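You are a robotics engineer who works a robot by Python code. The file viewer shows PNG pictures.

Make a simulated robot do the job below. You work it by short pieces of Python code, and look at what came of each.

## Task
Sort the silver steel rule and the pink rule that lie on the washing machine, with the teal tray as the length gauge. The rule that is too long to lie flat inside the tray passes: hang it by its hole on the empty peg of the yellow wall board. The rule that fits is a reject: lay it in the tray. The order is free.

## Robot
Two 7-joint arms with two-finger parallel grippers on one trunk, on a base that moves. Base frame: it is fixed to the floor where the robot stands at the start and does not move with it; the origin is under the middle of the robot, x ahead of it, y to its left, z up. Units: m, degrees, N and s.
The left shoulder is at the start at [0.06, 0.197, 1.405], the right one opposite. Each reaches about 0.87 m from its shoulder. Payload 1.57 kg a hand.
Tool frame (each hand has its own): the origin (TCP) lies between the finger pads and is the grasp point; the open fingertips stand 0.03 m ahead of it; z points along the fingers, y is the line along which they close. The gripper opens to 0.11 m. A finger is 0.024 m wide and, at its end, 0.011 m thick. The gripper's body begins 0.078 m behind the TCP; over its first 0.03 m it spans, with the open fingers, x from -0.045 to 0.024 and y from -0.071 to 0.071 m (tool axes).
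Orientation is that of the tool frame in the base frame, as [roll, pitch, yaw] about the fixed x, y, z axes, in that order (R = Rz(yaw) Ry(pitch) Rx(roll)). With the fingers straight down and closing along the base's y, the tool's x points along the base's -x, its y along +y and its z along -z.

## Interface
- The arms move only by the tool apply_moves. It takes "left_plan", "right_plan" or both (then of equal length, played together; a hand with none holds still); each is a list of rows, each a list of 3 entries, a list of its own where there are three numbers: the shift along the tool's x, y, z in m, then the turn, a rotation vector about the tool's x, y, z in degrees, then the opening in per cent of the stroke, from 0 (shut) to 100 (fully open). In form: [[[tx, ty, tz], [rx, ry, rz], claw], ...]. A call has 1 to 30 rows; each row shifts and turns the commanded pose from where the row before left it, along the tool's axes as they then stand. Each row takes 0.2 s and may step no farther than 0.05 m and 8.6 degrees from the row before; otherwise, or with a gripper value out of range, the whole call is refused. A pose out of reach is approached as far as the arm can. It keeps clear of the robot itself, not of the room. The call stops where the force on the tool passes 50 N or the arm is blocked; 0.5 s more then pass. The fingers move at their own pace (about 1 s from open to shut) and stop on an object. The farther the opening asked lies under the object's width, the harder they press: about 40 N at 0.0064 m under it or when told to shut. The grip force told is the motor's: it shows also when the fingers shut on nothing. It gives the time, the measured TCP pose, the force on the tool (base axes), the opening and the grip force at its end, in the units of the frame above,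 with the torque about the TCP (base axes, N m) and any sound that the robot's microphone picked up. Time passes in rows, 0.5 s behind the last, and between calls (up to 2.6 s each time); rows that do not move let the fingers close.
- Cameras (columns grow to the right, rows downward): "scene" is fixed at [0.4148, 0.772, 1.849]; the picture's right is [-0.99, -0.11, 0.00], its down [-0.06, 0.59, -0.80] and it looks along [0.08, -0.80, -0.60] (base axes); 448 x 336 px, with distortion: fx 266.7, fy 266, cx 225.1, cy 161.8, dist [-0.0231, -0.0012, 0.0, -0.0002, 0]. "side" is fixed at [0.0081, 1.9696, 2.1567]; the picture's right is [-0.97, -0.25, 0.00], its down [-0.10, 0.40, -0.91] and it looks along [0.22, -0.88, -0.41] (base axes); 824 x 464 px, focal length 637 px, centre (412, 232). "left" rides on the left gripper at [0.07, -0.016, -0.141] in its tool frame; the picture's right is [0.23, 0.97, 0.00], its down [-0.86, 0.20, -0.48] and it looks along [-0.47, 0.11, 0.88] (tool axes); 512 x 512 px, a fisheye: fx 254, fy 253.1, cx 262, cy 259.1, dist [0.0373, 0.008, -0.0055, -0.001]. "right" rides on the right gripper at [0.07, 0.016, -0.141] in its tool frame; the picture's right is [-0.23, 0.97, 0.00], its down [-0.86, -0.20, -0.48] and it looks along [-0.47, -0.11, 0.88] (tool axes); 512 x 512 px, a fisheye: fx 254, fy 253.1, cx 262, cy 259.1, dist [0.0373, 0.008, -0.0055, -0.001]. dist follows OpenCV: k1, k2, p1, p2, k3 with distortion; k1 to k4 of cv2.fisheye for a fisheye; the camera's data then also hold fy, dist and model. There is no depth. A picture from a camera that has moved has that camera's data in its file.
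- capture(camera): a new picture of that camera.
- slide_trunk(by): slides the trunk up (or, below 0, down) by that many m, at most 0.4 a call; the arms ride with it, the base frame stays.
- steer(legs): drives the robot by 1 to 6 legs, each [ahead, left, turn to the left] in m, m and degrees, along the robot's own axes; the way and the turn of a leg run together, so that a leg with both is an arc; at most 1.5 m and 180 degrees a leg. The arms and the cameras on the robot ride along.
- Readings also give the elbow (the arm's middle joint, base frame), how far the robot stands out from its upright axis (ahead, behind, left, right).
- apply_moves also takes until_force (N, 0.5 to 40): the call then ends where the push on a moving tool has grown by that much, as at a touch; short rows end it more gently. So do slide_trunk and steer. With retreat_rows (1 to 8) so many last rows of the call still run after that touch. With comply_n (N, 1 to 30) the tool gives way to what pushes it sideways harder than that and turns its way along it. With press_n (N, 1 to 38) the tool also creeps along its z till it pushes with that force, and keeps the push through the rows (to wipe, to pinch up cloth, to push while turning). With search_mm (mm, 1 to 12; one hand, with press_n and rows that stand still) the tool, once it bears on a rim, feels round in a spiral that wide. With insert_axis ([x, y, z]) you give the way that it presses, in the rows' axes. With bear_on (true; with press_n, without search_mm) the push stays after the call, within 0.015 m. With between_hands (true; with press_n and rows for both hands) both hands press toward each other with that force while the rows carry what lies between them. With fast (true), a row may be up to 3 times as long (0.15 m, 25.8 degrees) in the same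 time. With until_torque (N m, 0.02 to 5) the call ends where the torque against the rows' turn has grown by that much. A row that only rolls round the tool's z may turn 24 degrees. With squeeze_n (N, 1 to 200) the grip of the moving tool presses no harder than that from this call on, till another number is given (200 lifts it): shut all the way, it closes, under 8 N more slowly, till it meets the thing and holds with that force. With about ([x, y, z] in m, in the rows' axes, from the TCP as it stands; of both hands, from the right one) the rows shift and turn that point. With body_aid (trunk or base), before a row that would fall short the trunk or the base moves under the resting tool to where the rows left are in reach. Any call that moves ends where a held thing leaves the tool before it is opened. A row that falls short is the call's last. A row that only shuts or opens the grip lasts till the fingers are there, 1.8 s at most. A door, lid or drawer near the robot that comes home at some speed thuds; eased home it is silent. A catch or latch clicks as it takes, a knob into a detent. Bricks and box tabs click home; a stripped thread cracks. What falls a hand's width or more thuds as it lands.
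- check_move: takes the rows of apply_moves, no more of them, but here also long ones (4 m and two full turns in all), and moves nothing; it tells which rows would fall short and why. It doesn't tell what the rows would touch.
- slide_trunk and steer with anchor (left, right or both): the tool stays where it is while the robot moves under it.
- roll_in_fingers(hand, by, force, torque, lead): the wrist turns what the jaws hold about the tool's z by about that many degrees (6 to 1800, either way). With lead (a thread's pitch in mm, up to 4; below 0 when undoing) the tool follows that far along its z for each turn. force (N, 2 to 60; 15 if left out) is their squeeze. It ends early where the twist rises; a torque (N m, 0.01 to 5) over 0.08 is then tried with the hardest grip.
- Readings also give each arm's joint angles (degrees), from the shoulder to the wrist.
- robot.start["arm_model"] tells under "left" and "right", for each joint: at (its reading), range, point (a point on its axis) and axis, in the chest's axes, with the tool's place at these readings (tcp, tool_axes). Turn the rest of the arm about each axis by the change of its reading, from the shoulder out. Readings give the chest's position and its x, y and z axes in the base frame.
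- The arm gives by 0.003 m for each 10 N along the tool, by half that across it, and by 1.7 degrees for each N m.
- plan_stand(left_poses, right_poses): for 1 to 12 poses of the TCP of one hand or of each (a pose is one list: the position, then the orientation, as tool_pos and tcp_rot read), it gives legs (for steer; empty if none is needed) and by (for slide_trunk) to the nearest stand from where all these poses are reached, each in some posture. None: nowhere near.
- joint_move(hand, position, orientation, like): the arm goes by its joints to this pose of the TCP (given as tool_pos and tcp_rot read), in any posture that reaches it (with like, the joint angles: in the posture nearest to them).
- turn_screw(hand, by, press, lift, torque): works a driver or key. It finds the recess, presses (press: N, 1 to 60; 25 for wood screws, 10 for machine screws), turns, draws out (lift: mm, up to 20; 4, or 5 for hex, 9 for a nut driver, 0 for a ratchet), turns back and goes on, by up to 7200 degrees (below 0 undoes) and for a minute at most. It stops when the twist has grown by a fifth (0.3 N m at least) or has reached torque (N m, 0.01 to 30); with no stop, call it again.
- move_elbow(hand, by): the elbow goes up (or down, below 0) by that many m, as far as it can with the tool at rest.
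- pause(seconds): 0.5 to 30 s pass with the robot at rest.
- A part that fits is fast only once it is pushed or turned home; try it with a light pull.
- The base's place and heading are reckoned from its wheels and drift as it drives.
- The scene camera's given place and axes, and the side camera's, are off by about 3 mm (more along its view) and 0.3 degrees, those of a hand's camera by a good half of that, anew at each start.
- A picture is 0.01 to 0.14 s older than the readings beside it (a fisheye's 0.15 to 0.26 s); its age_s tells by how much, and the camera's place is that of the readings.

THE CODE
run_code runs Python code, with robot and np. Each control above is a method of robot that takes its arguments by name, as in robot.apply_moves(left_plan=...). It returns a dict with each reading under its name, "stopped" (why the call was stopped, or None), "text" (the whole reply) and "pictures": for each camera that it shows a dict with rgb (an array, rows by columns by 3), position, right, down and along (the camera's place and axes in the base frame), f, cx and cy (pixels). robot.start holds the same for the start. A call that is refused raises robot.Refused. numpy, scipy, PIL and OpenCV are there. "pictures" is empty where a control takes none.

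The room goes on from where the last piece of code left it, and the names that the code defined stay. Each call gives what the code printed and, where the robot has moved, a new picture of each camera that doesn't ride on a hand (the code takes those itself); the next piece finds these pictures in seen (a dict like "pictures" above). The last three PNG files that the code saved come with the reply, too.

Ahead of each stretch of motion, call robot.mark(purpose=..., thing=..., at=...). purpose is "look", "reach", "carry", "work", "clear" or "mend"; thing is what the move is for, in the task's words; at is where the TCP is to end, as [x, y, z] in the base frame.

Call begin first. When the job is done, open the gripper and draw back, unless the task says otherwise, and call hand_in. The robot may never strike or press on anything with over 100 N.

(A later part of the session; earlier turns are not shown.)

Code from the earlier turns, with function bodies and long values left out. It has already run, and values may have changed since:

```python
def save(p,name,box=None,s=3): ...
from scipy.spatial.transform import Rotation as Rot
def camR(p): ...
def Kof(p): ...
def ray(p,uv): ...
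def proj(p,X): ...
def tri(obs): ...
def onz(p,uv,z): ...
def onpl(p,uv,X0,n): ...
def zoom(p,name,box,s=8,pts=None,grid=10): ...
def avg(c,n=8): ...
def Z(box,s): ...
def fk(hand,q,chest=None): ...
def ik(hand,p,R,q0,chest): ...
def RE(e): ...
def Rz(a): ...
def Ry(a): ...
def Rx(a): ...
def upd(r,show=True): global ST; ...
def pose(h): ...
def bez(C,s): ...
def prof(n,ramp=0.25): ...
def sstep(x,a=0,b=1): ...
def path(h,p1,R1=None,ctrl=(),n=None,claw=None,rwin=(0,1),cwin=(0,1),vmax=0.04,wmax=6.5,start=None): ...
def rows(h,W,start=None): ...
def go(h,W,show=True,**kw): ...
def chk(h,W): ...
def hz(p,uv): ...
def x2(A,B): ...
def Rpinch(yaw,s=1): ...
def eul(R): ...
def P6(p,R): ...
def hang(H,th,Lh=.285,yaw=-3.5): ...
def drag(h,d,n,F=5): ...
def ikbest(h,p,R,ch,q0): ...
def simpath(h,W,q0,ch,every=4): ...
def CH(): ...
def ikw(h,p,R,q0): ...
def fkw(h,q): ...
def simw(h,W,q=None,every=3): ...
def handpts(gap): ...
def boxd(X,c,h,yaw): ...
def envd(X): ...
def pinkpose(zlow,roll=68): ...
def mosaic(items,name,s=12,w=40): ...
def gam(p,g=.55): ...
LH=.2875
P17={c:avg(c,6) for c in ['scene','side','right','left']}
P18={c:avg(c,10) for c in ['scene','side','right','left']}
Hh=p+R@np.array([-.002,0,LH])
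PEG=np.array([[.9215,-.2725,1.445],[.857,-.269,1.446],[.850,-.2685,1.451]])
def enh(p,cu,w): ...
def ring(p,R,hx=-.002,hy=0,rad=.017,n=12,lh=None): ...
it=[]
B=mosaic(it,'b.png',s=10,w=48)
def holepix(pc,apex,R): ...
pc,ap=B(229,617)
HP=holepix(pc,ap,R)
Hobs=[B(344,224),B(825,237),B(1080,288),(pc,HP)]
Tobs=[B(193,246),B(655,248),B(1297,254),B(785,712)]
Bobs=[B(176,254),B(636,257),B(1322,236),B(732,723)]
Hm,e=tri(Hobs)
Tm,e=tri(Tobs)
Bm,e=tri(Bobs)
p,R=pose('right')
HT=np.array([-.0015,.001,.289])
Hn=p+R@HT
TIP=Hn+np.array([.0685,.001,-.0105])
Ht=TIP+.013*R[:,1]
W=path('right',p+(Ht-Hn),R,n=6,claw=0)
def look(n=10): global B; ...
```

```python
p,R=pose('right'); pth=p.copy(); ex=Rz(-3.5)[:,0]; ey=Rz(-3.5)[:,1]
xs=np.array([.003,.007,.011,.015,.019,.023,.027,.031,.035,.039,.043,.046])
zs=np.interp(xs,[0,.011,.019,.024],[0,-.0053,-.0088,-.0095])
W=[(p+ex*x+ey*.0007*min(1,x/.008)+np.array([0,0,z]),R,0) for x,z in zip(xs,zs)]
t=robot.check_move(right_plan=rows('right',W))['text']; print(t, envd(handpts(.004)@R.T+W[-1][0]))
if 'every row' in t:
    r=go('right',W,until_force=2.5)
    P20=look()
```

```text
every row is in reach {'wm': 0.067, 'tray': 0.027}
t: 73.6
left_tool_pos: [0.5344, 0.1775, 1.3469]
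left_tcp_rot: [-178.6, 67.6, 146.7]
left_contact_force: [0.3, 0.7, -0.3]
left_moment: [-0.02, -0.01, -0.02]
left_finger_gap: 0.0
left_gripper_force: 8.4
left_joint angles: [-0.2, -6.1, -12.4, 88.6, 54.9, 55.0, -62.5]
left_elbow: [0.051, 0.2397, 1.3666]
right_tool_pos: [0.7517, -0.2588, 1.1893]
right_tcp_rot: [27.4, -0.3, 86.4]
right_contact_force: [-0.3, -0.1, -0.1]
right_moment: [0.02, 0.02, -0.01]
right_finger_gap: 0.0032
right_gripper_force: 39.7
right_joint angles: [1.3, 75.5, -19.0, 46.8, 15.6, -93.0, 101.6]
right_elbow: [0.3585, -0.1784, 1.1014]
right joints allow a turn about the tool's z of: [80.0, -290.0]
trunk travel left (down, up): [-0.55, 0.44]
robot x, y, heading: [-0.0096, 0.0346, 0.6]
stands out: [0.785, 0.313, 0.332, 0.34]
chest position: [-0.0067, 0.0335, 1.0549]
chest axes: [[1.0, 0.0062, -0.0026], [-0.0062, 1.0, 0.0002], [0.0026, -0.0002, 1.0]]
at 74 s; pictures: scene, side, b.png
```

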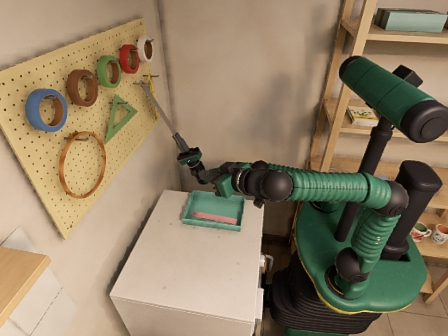

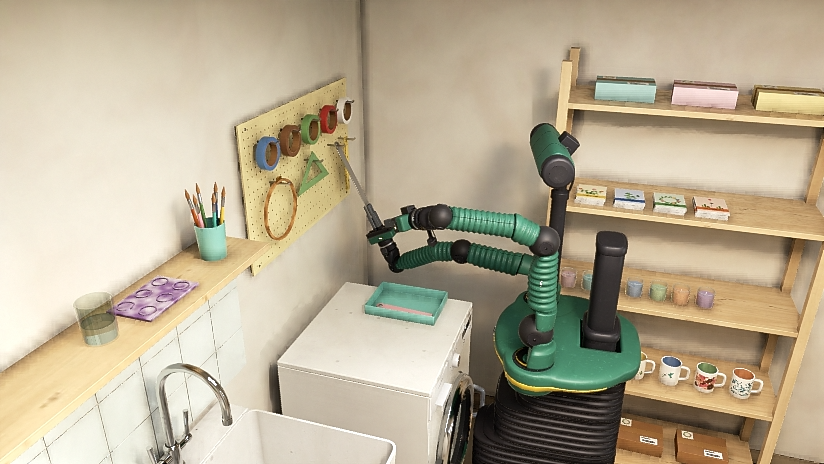

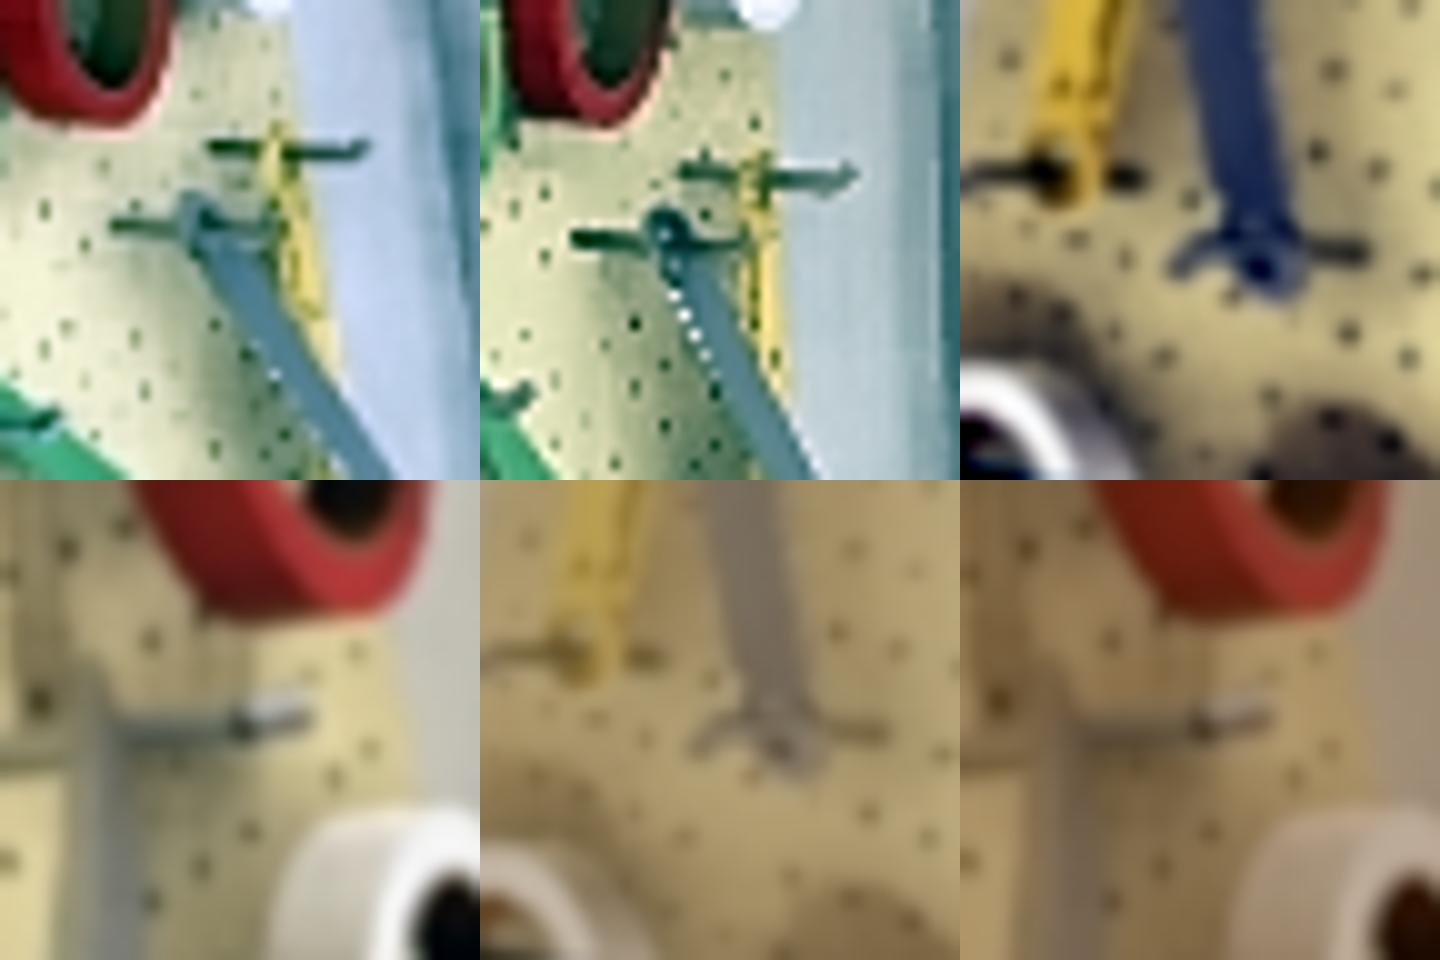

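```python
p,R=pose('right'); H=p+R@HT; Lb=.318
ph0=np.degrees(np.arccos(R[2,2])); up=np.array([0,0,1.])
p1=p-.003*R[:,2]
W=[(p-.0015*R[:,2],R,0),(p1,R,0),(p1,R,13),(p1,R,13)]
def ease(u):
    phi=ph0+(58-ph0)*u; g=.0143+(.06-.0143)*u; s=-.026+(.02+.026)*u; th=(ph0-1.0)*(1-u)
    Rq=Rot.from_rotvec(ey*np.radians(phi-ph0)).as_matrix()@R
    E=H-Lb*(np.sin(np.radians(th))*ex+np.cos(np.radians(th))*up)
    return E+(g/2-.0017)*Rq[:,1]-s*Rq[:,2],Rq,g/.0011
d0=p1-ease(0)[0]; print(d0)
for u in prof(16):
    q,Rq,c_=ease(u); W.append((q+d0,Rq,c_))
q,Rq,c_=W[-1]
for u in prof(5): W.append((q+u*(-.04*Rq[:,2]-.006*Rq[:,1]),Rq,c_))
for q,Rq,c_ in W[3::2]:
    X=handpts(c_*.0011)@Rq.T+q
    print(np.round(q,3),np.round(q-.243*Rq[:,2],3),envd(X),'board',round(float(((PEG[0]-X)@ex).min()),3))
t=robot.check_move(right_plan=rows('right',W))['text']; print(len(W),t)
if 'every row' in t:
    robot.mark(purpose='clear',thing='silver steel rule',at=[float(x) for x in W[-1][0]])
    r=go('right',W)
    P21=look(4)
    zoom(P21['left'],'a.png',(80,60,300,300),4,grid=20)
    zoom(P21['right'],'c.png',(0,0,512,512),2,grid=50)
```

```text
[ 0.00098611  0.00318492 -0.00044922]
[ 0.75  -0.259  1.187] [ 0.639 -0.251  0.971] {'wm': 0.065, 'tray': 0.025} board 0.142
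[ 0.756 -0.259  1.181] [ 0.638 -0.25   0.969] {'wm': 0.062, 'tray': 0.023} board 0.134
[ 0.77  -0.26   1.169] [ 0.637 -0.25   0.966] {'wm': 0.058, 'tray': 0.019} board 0.116
[ 0.786 -0.261  1.158] [ 0.637 -0.25   0.967] {'wm': 0.057, 'tray': 0.018} board 0.097
[ 0.802 -0.262  1.15 ] [ 0.637 -0.25   0.971] {'wm': 0.061, 'tray': 0.022} board 0.078
[ 0.817 -0.263  1.144] [ 0.639 -0.25   0.98 ] {'wm': 0.069, 'tray': 0.03} board 0.06
[ 0.833 -0.264  1.141] [ 0.641 -0.251  0.992] {'wm': 0.08, 'tray': 0.042} board 0.043
[ 0.847 -0.264  1.141] [ 0.645 -0.251  1.006] {'wm': 0.095, 'tray': 0.056} board 0.028
[ 0.852 -0.265  1.141] [ 0.647 -0.251  1.013] {'wm': 0.102, 'tray': 0.063} board 0.022
[ 0.841 -0.264  1.131] [ 0.635 -0.25   1.003] {'wm': 0.092, 'tray': 0.053} board 0.034
[ 0.826 -0.263  1.119] [ 0.621 -0.249  0.99 ] {'wm': 0.079, 'tray': 0.04} board 0.049
25 every row is in reach
t: 79.2
left_tool_pos: [0.5343, 0.1776, 1.3469]
left_tcp_rot: [-178.5, 67.7, 146.7]
left_contact_force: [0.0, -0.2, 0.2]
left_moment: [0.0, -0.02, 0.01]
left_finger_gap: 0.0
left_gripper_force: 9.2
left_joint angles: [-0.2, -6.1, -12.4, 88.6, 55.0, 55.0, -62.5]
left_elbow: [0.051, 0.2397, 1.3666]
right_tool_pos: [0.8213, -0.2619, 1.1155]
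right_tcp_rot: [58.1, -0.2, 86.1]
right_contact_force: [0.1, 0.4, 0.3]
right_moment: [-0.01, 0.02, 0.03]
right_finger_gap: 0.0601
right_gripper_force: 0.1
right_joint angles: [-1.8, 68.5, -21.7, 60.1, 9.5, -68.6, 105.1]
right_elbow: [0.3564, -0.1631, 1.1394]
right joints allow a turn about the tool's z of: [110.0, -320.0]
trunk travel left (down, up): [-0.55, 0.44]
robot x, y, heading: [-0.0096, 0.0346, 0.6]
stands out: [0.877, 0.313, 0.333, 0.341]
chest position: [-0.0069, 0.0336, 1.055]
chest axes: [[1.0, 0.0062, -0.0024], [-0.0062, 1.0, 0.0001], [0.0024, -0.0001, 1.0]]
at 79 s; pictures: scene, side, b.png, a.png, c.png
```

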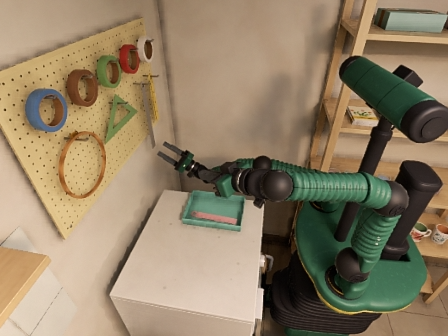

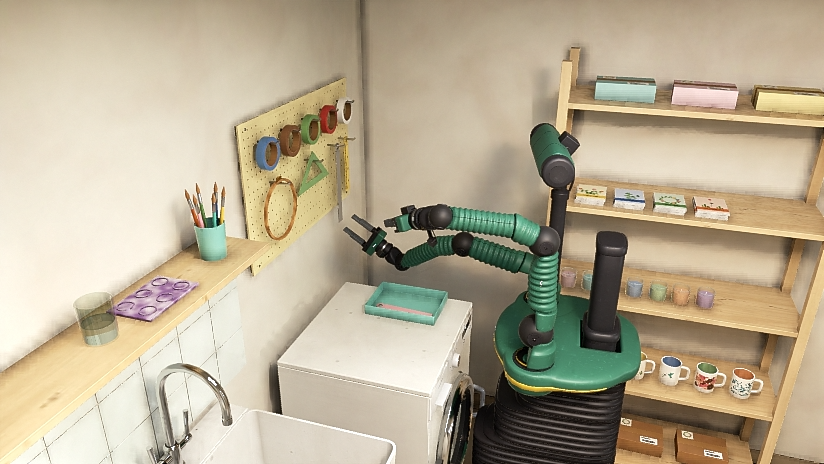

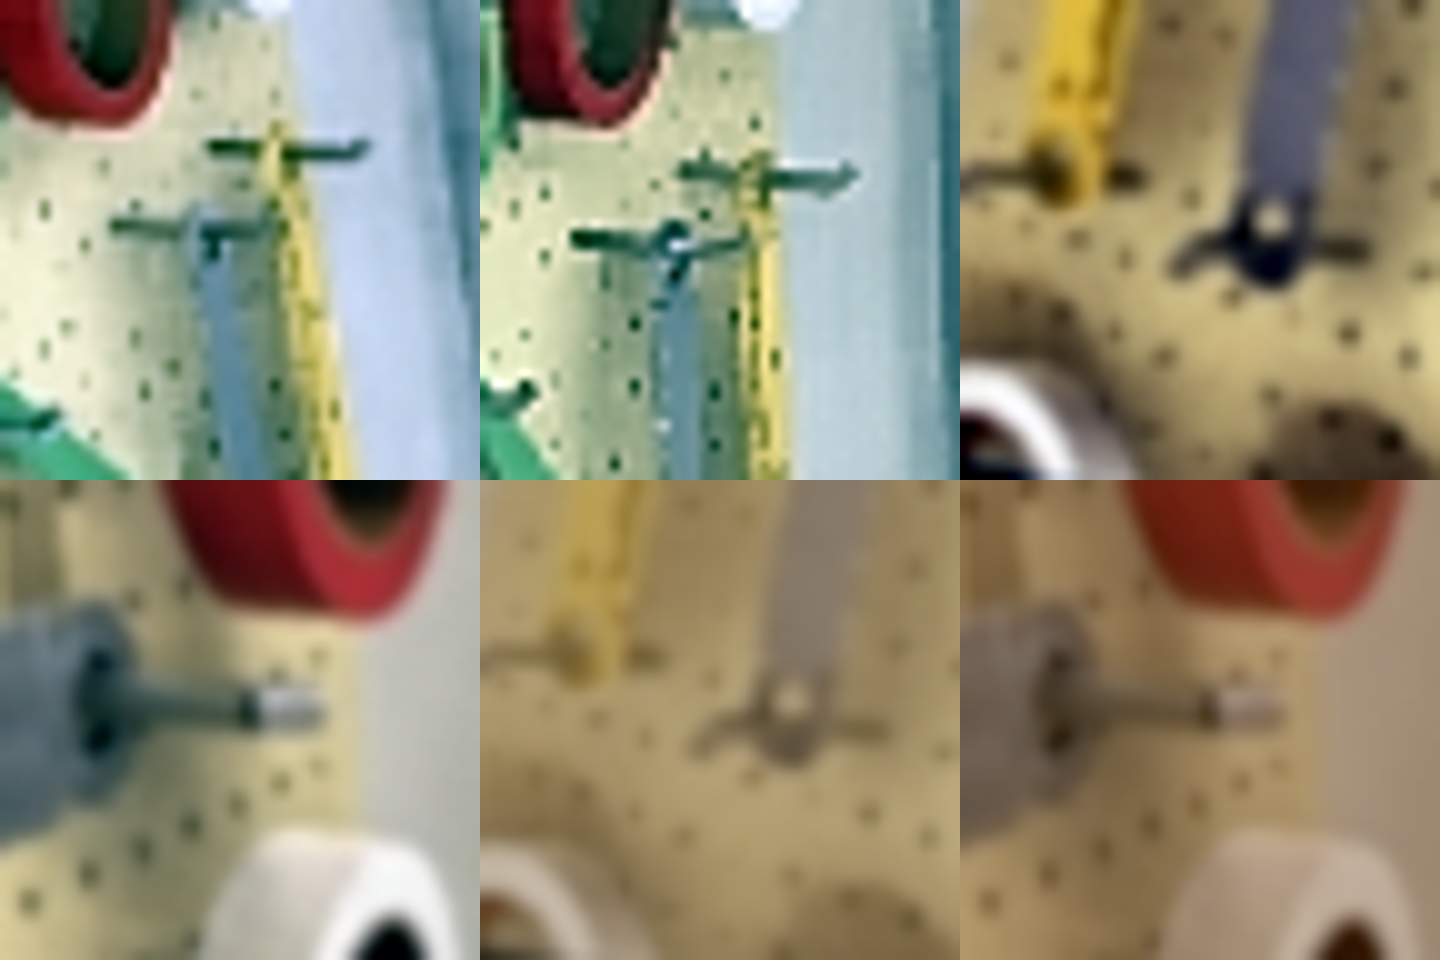

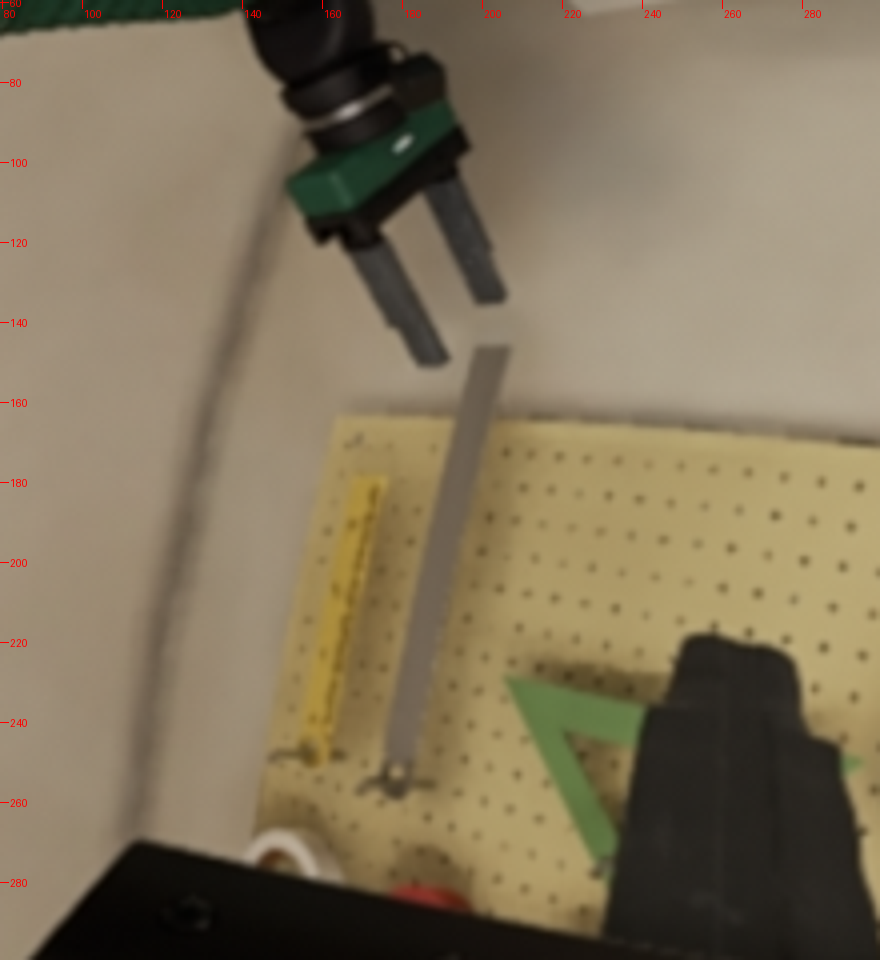

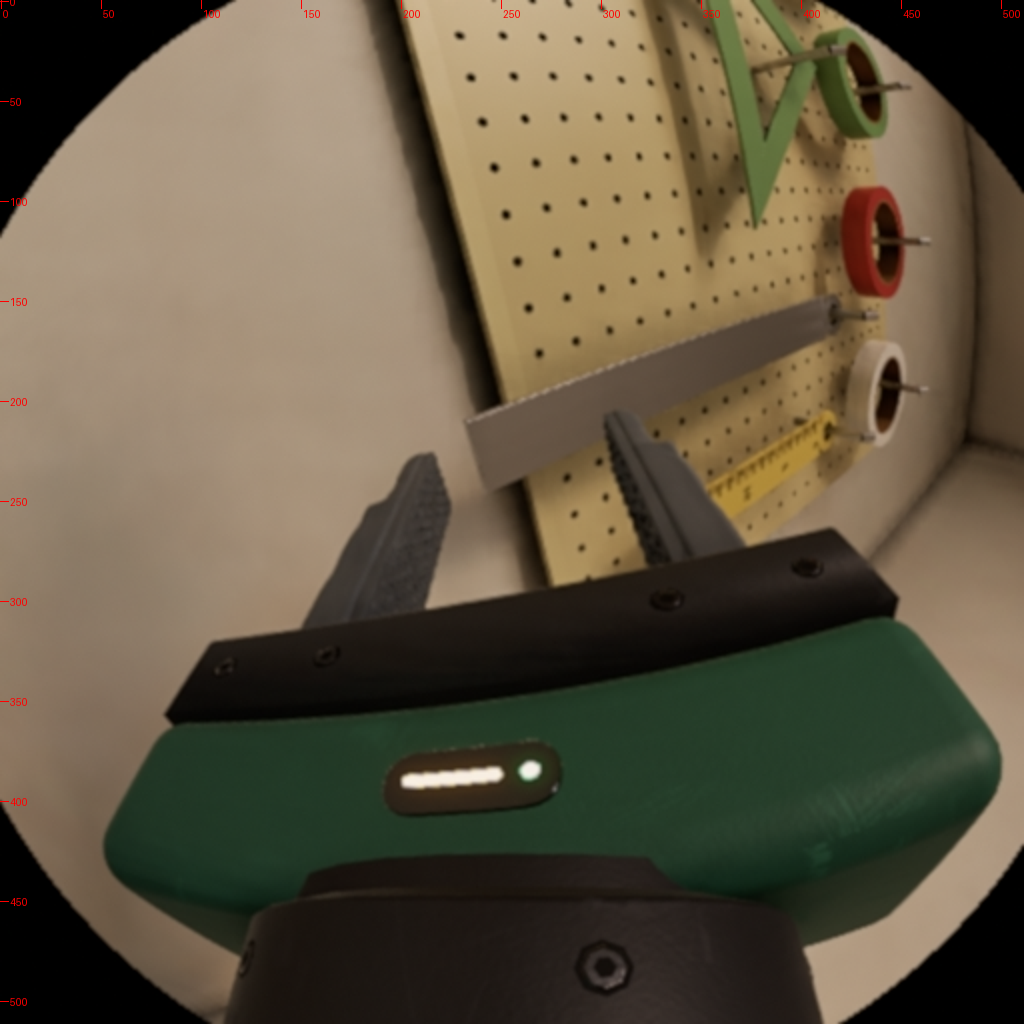

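```python
robot.mark(purpose='clear',thing='silver steel rule',at=[.66,-.245,1.16])
W=path('right',[.66,-.245,1.16],Rz(-3.5)@Ry(-18)@Rpinch(0),ctrl=[[.76,-.258,1.12]],claw=100,cwin=(.2,1),vmax=.03)
rl=[[[0,0,0],[0,0,0],float(100*(i+1)/len(W))] for i in range(len(W))]
r=upd(robot.apply_moves(right_plan=rows('right',W),left_plan=rl))
P22={c:avg(c,6) for c in ['scene','side','right','left']}
zoom(P22['scene'],'a.png',(0,10,300,270),4,grid=0)
zoom(P22['side'],'b.png',(220,60,500,400),3,grid=0)
zoom(P22['right'],'c.png',(200,20,500,300),3,grid=0)
# fit test: rule with one round end in the tray (outer size, so generous)
for nm,Lr in [('steel',.329),('pink',.229)]:
    t=np.radians(np.arange(0,90,.1)); w=.017
    mrg=np.minimum(.277-((Lr-w)*np.cos(t)+w+w*np.sin(t)),.2-((Lr-w)*np.sin(t)+w+w*np.cos(t))); print(nm,'best margin',round(mrg.max(),3))
```

```text
t: 81.1
left_tool_pos: [0.5344, 0.1775, 1.3469]
left_tcp_rot: [-178.6, 67.5, 146.7]
left_contact_force: [-0.3, 0.2, 0.0]
left_moment: [-0.02, -0.01, -0.01]
left_finger_gap: 0.1102
left_gripper_force: 0.2
left_joint angles: [-0.2, -5.8, -12.4, 88.3, 54.8, 55.2, -62.3]
left_elbow: [0.0503, 0.2403, 1.368]
right_tool_pos: [0.6599, -0.2453, 1.1598]
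right_tcp_rot: [71.8, 0.1, 86.4]
right_contact_force: [0.7, -0.3, -0.4]
right_moment: [0.0, -0.01, -0.02]
right_finger_gap: 0.11
right_gripper_force: 0.0
right_joint angles: [-12.5, 29.6, -27.4, 117.3, -3.3, -73.7, 105.7]
right_elbow: [0.2307, -0.1389, 1.309]
left joints allow a turn about the tool's z of: [110.0, -230.0]
right joints allow a turn about the tool's z of: [80.0, -90.0]
trunk travel left (down, up): [-0.55, 0.44]
robot x, y, heading: [-0.0097, 0.0346, 0.6]
stands out: [0.718, 0.313, 0.333, 0.323]
chest position: [-0.0074, 0.0337, 1.0551]
chest axes: [[1.0, 0.0062, -0.002], [-0.0062, 1.0, 0.0], [0.002, 0.0, 1.0]]
steel best margin -0.007
pink best margin 0.066
at 81 s; pictures: scene, side, a.png, b.png, c.png
```

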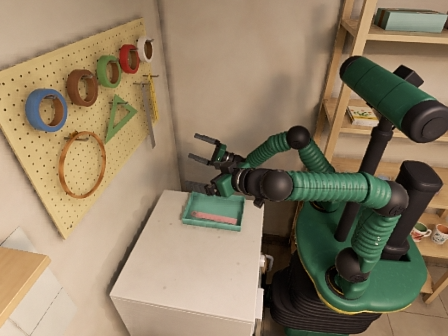

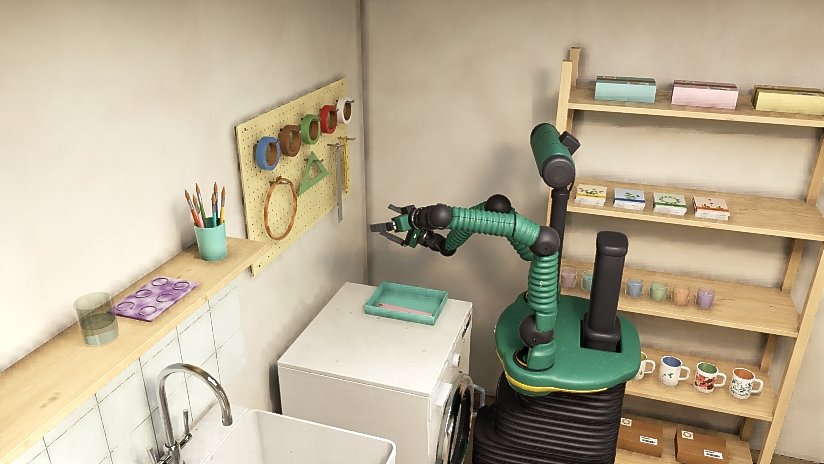

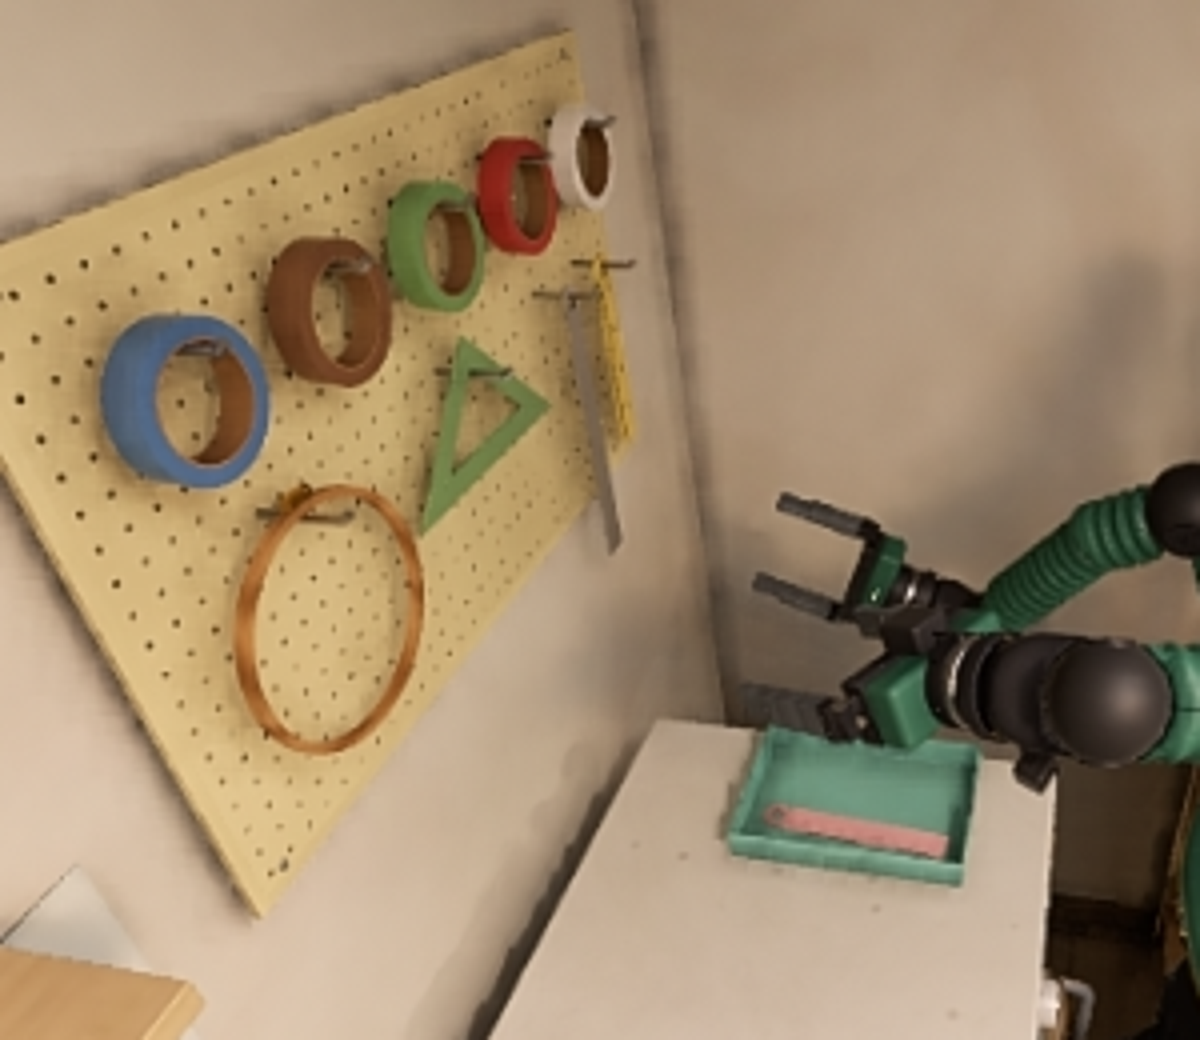

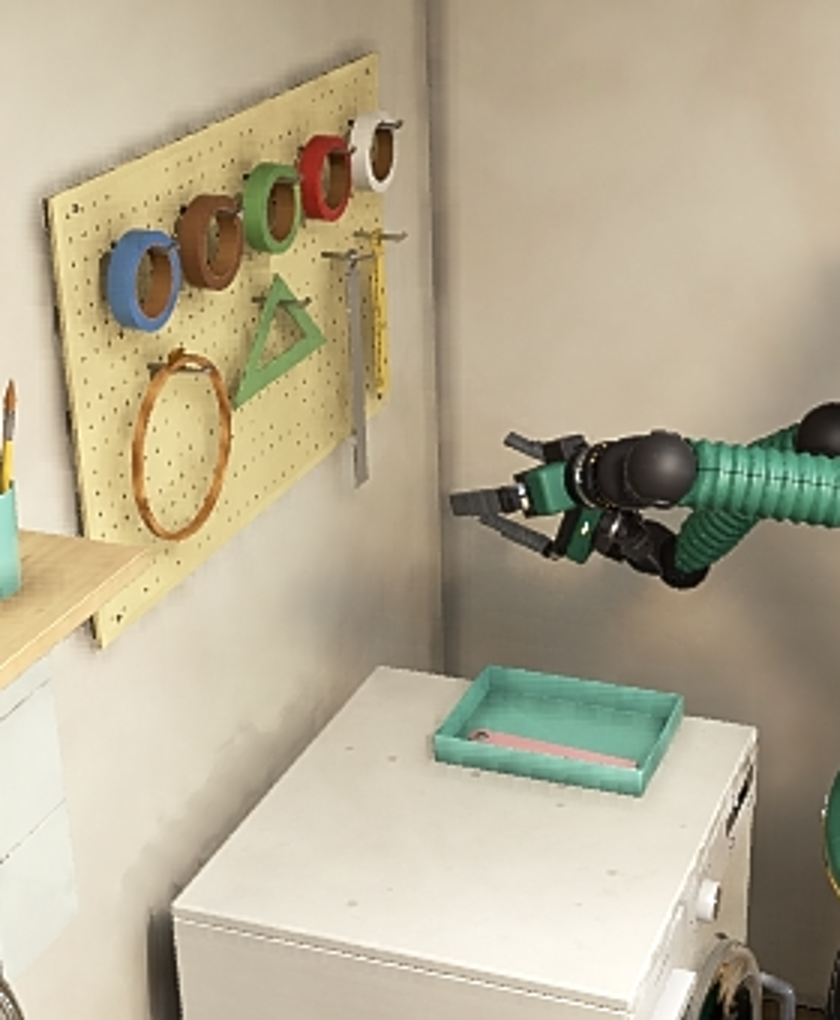

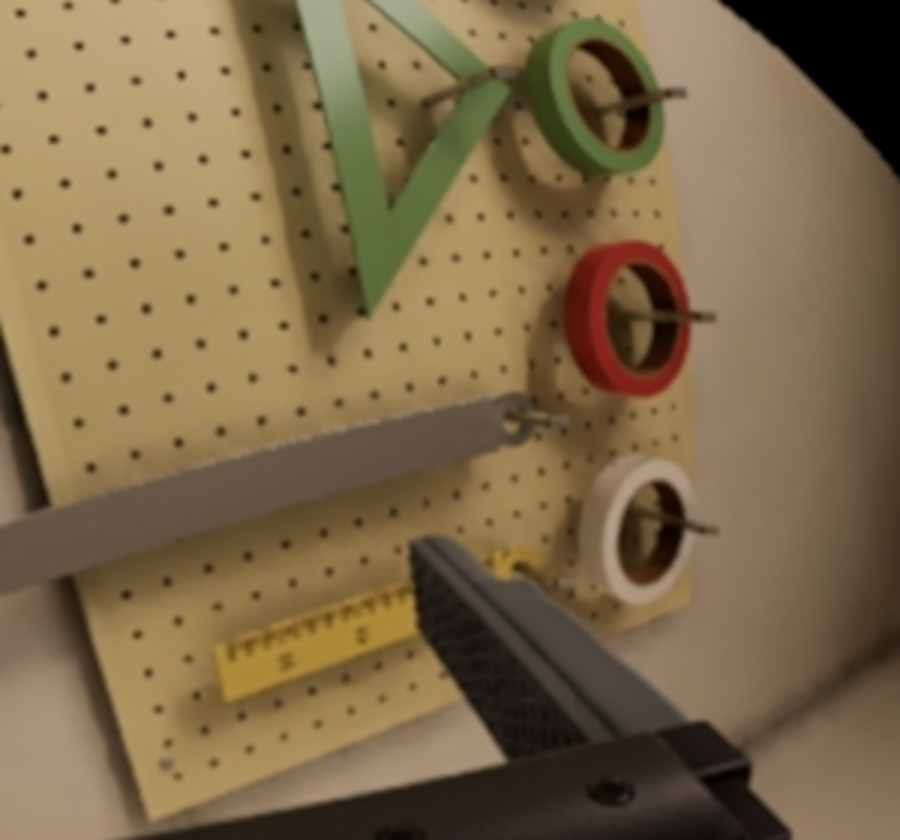

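Request:
hand_in()

```text
Handed in.
```

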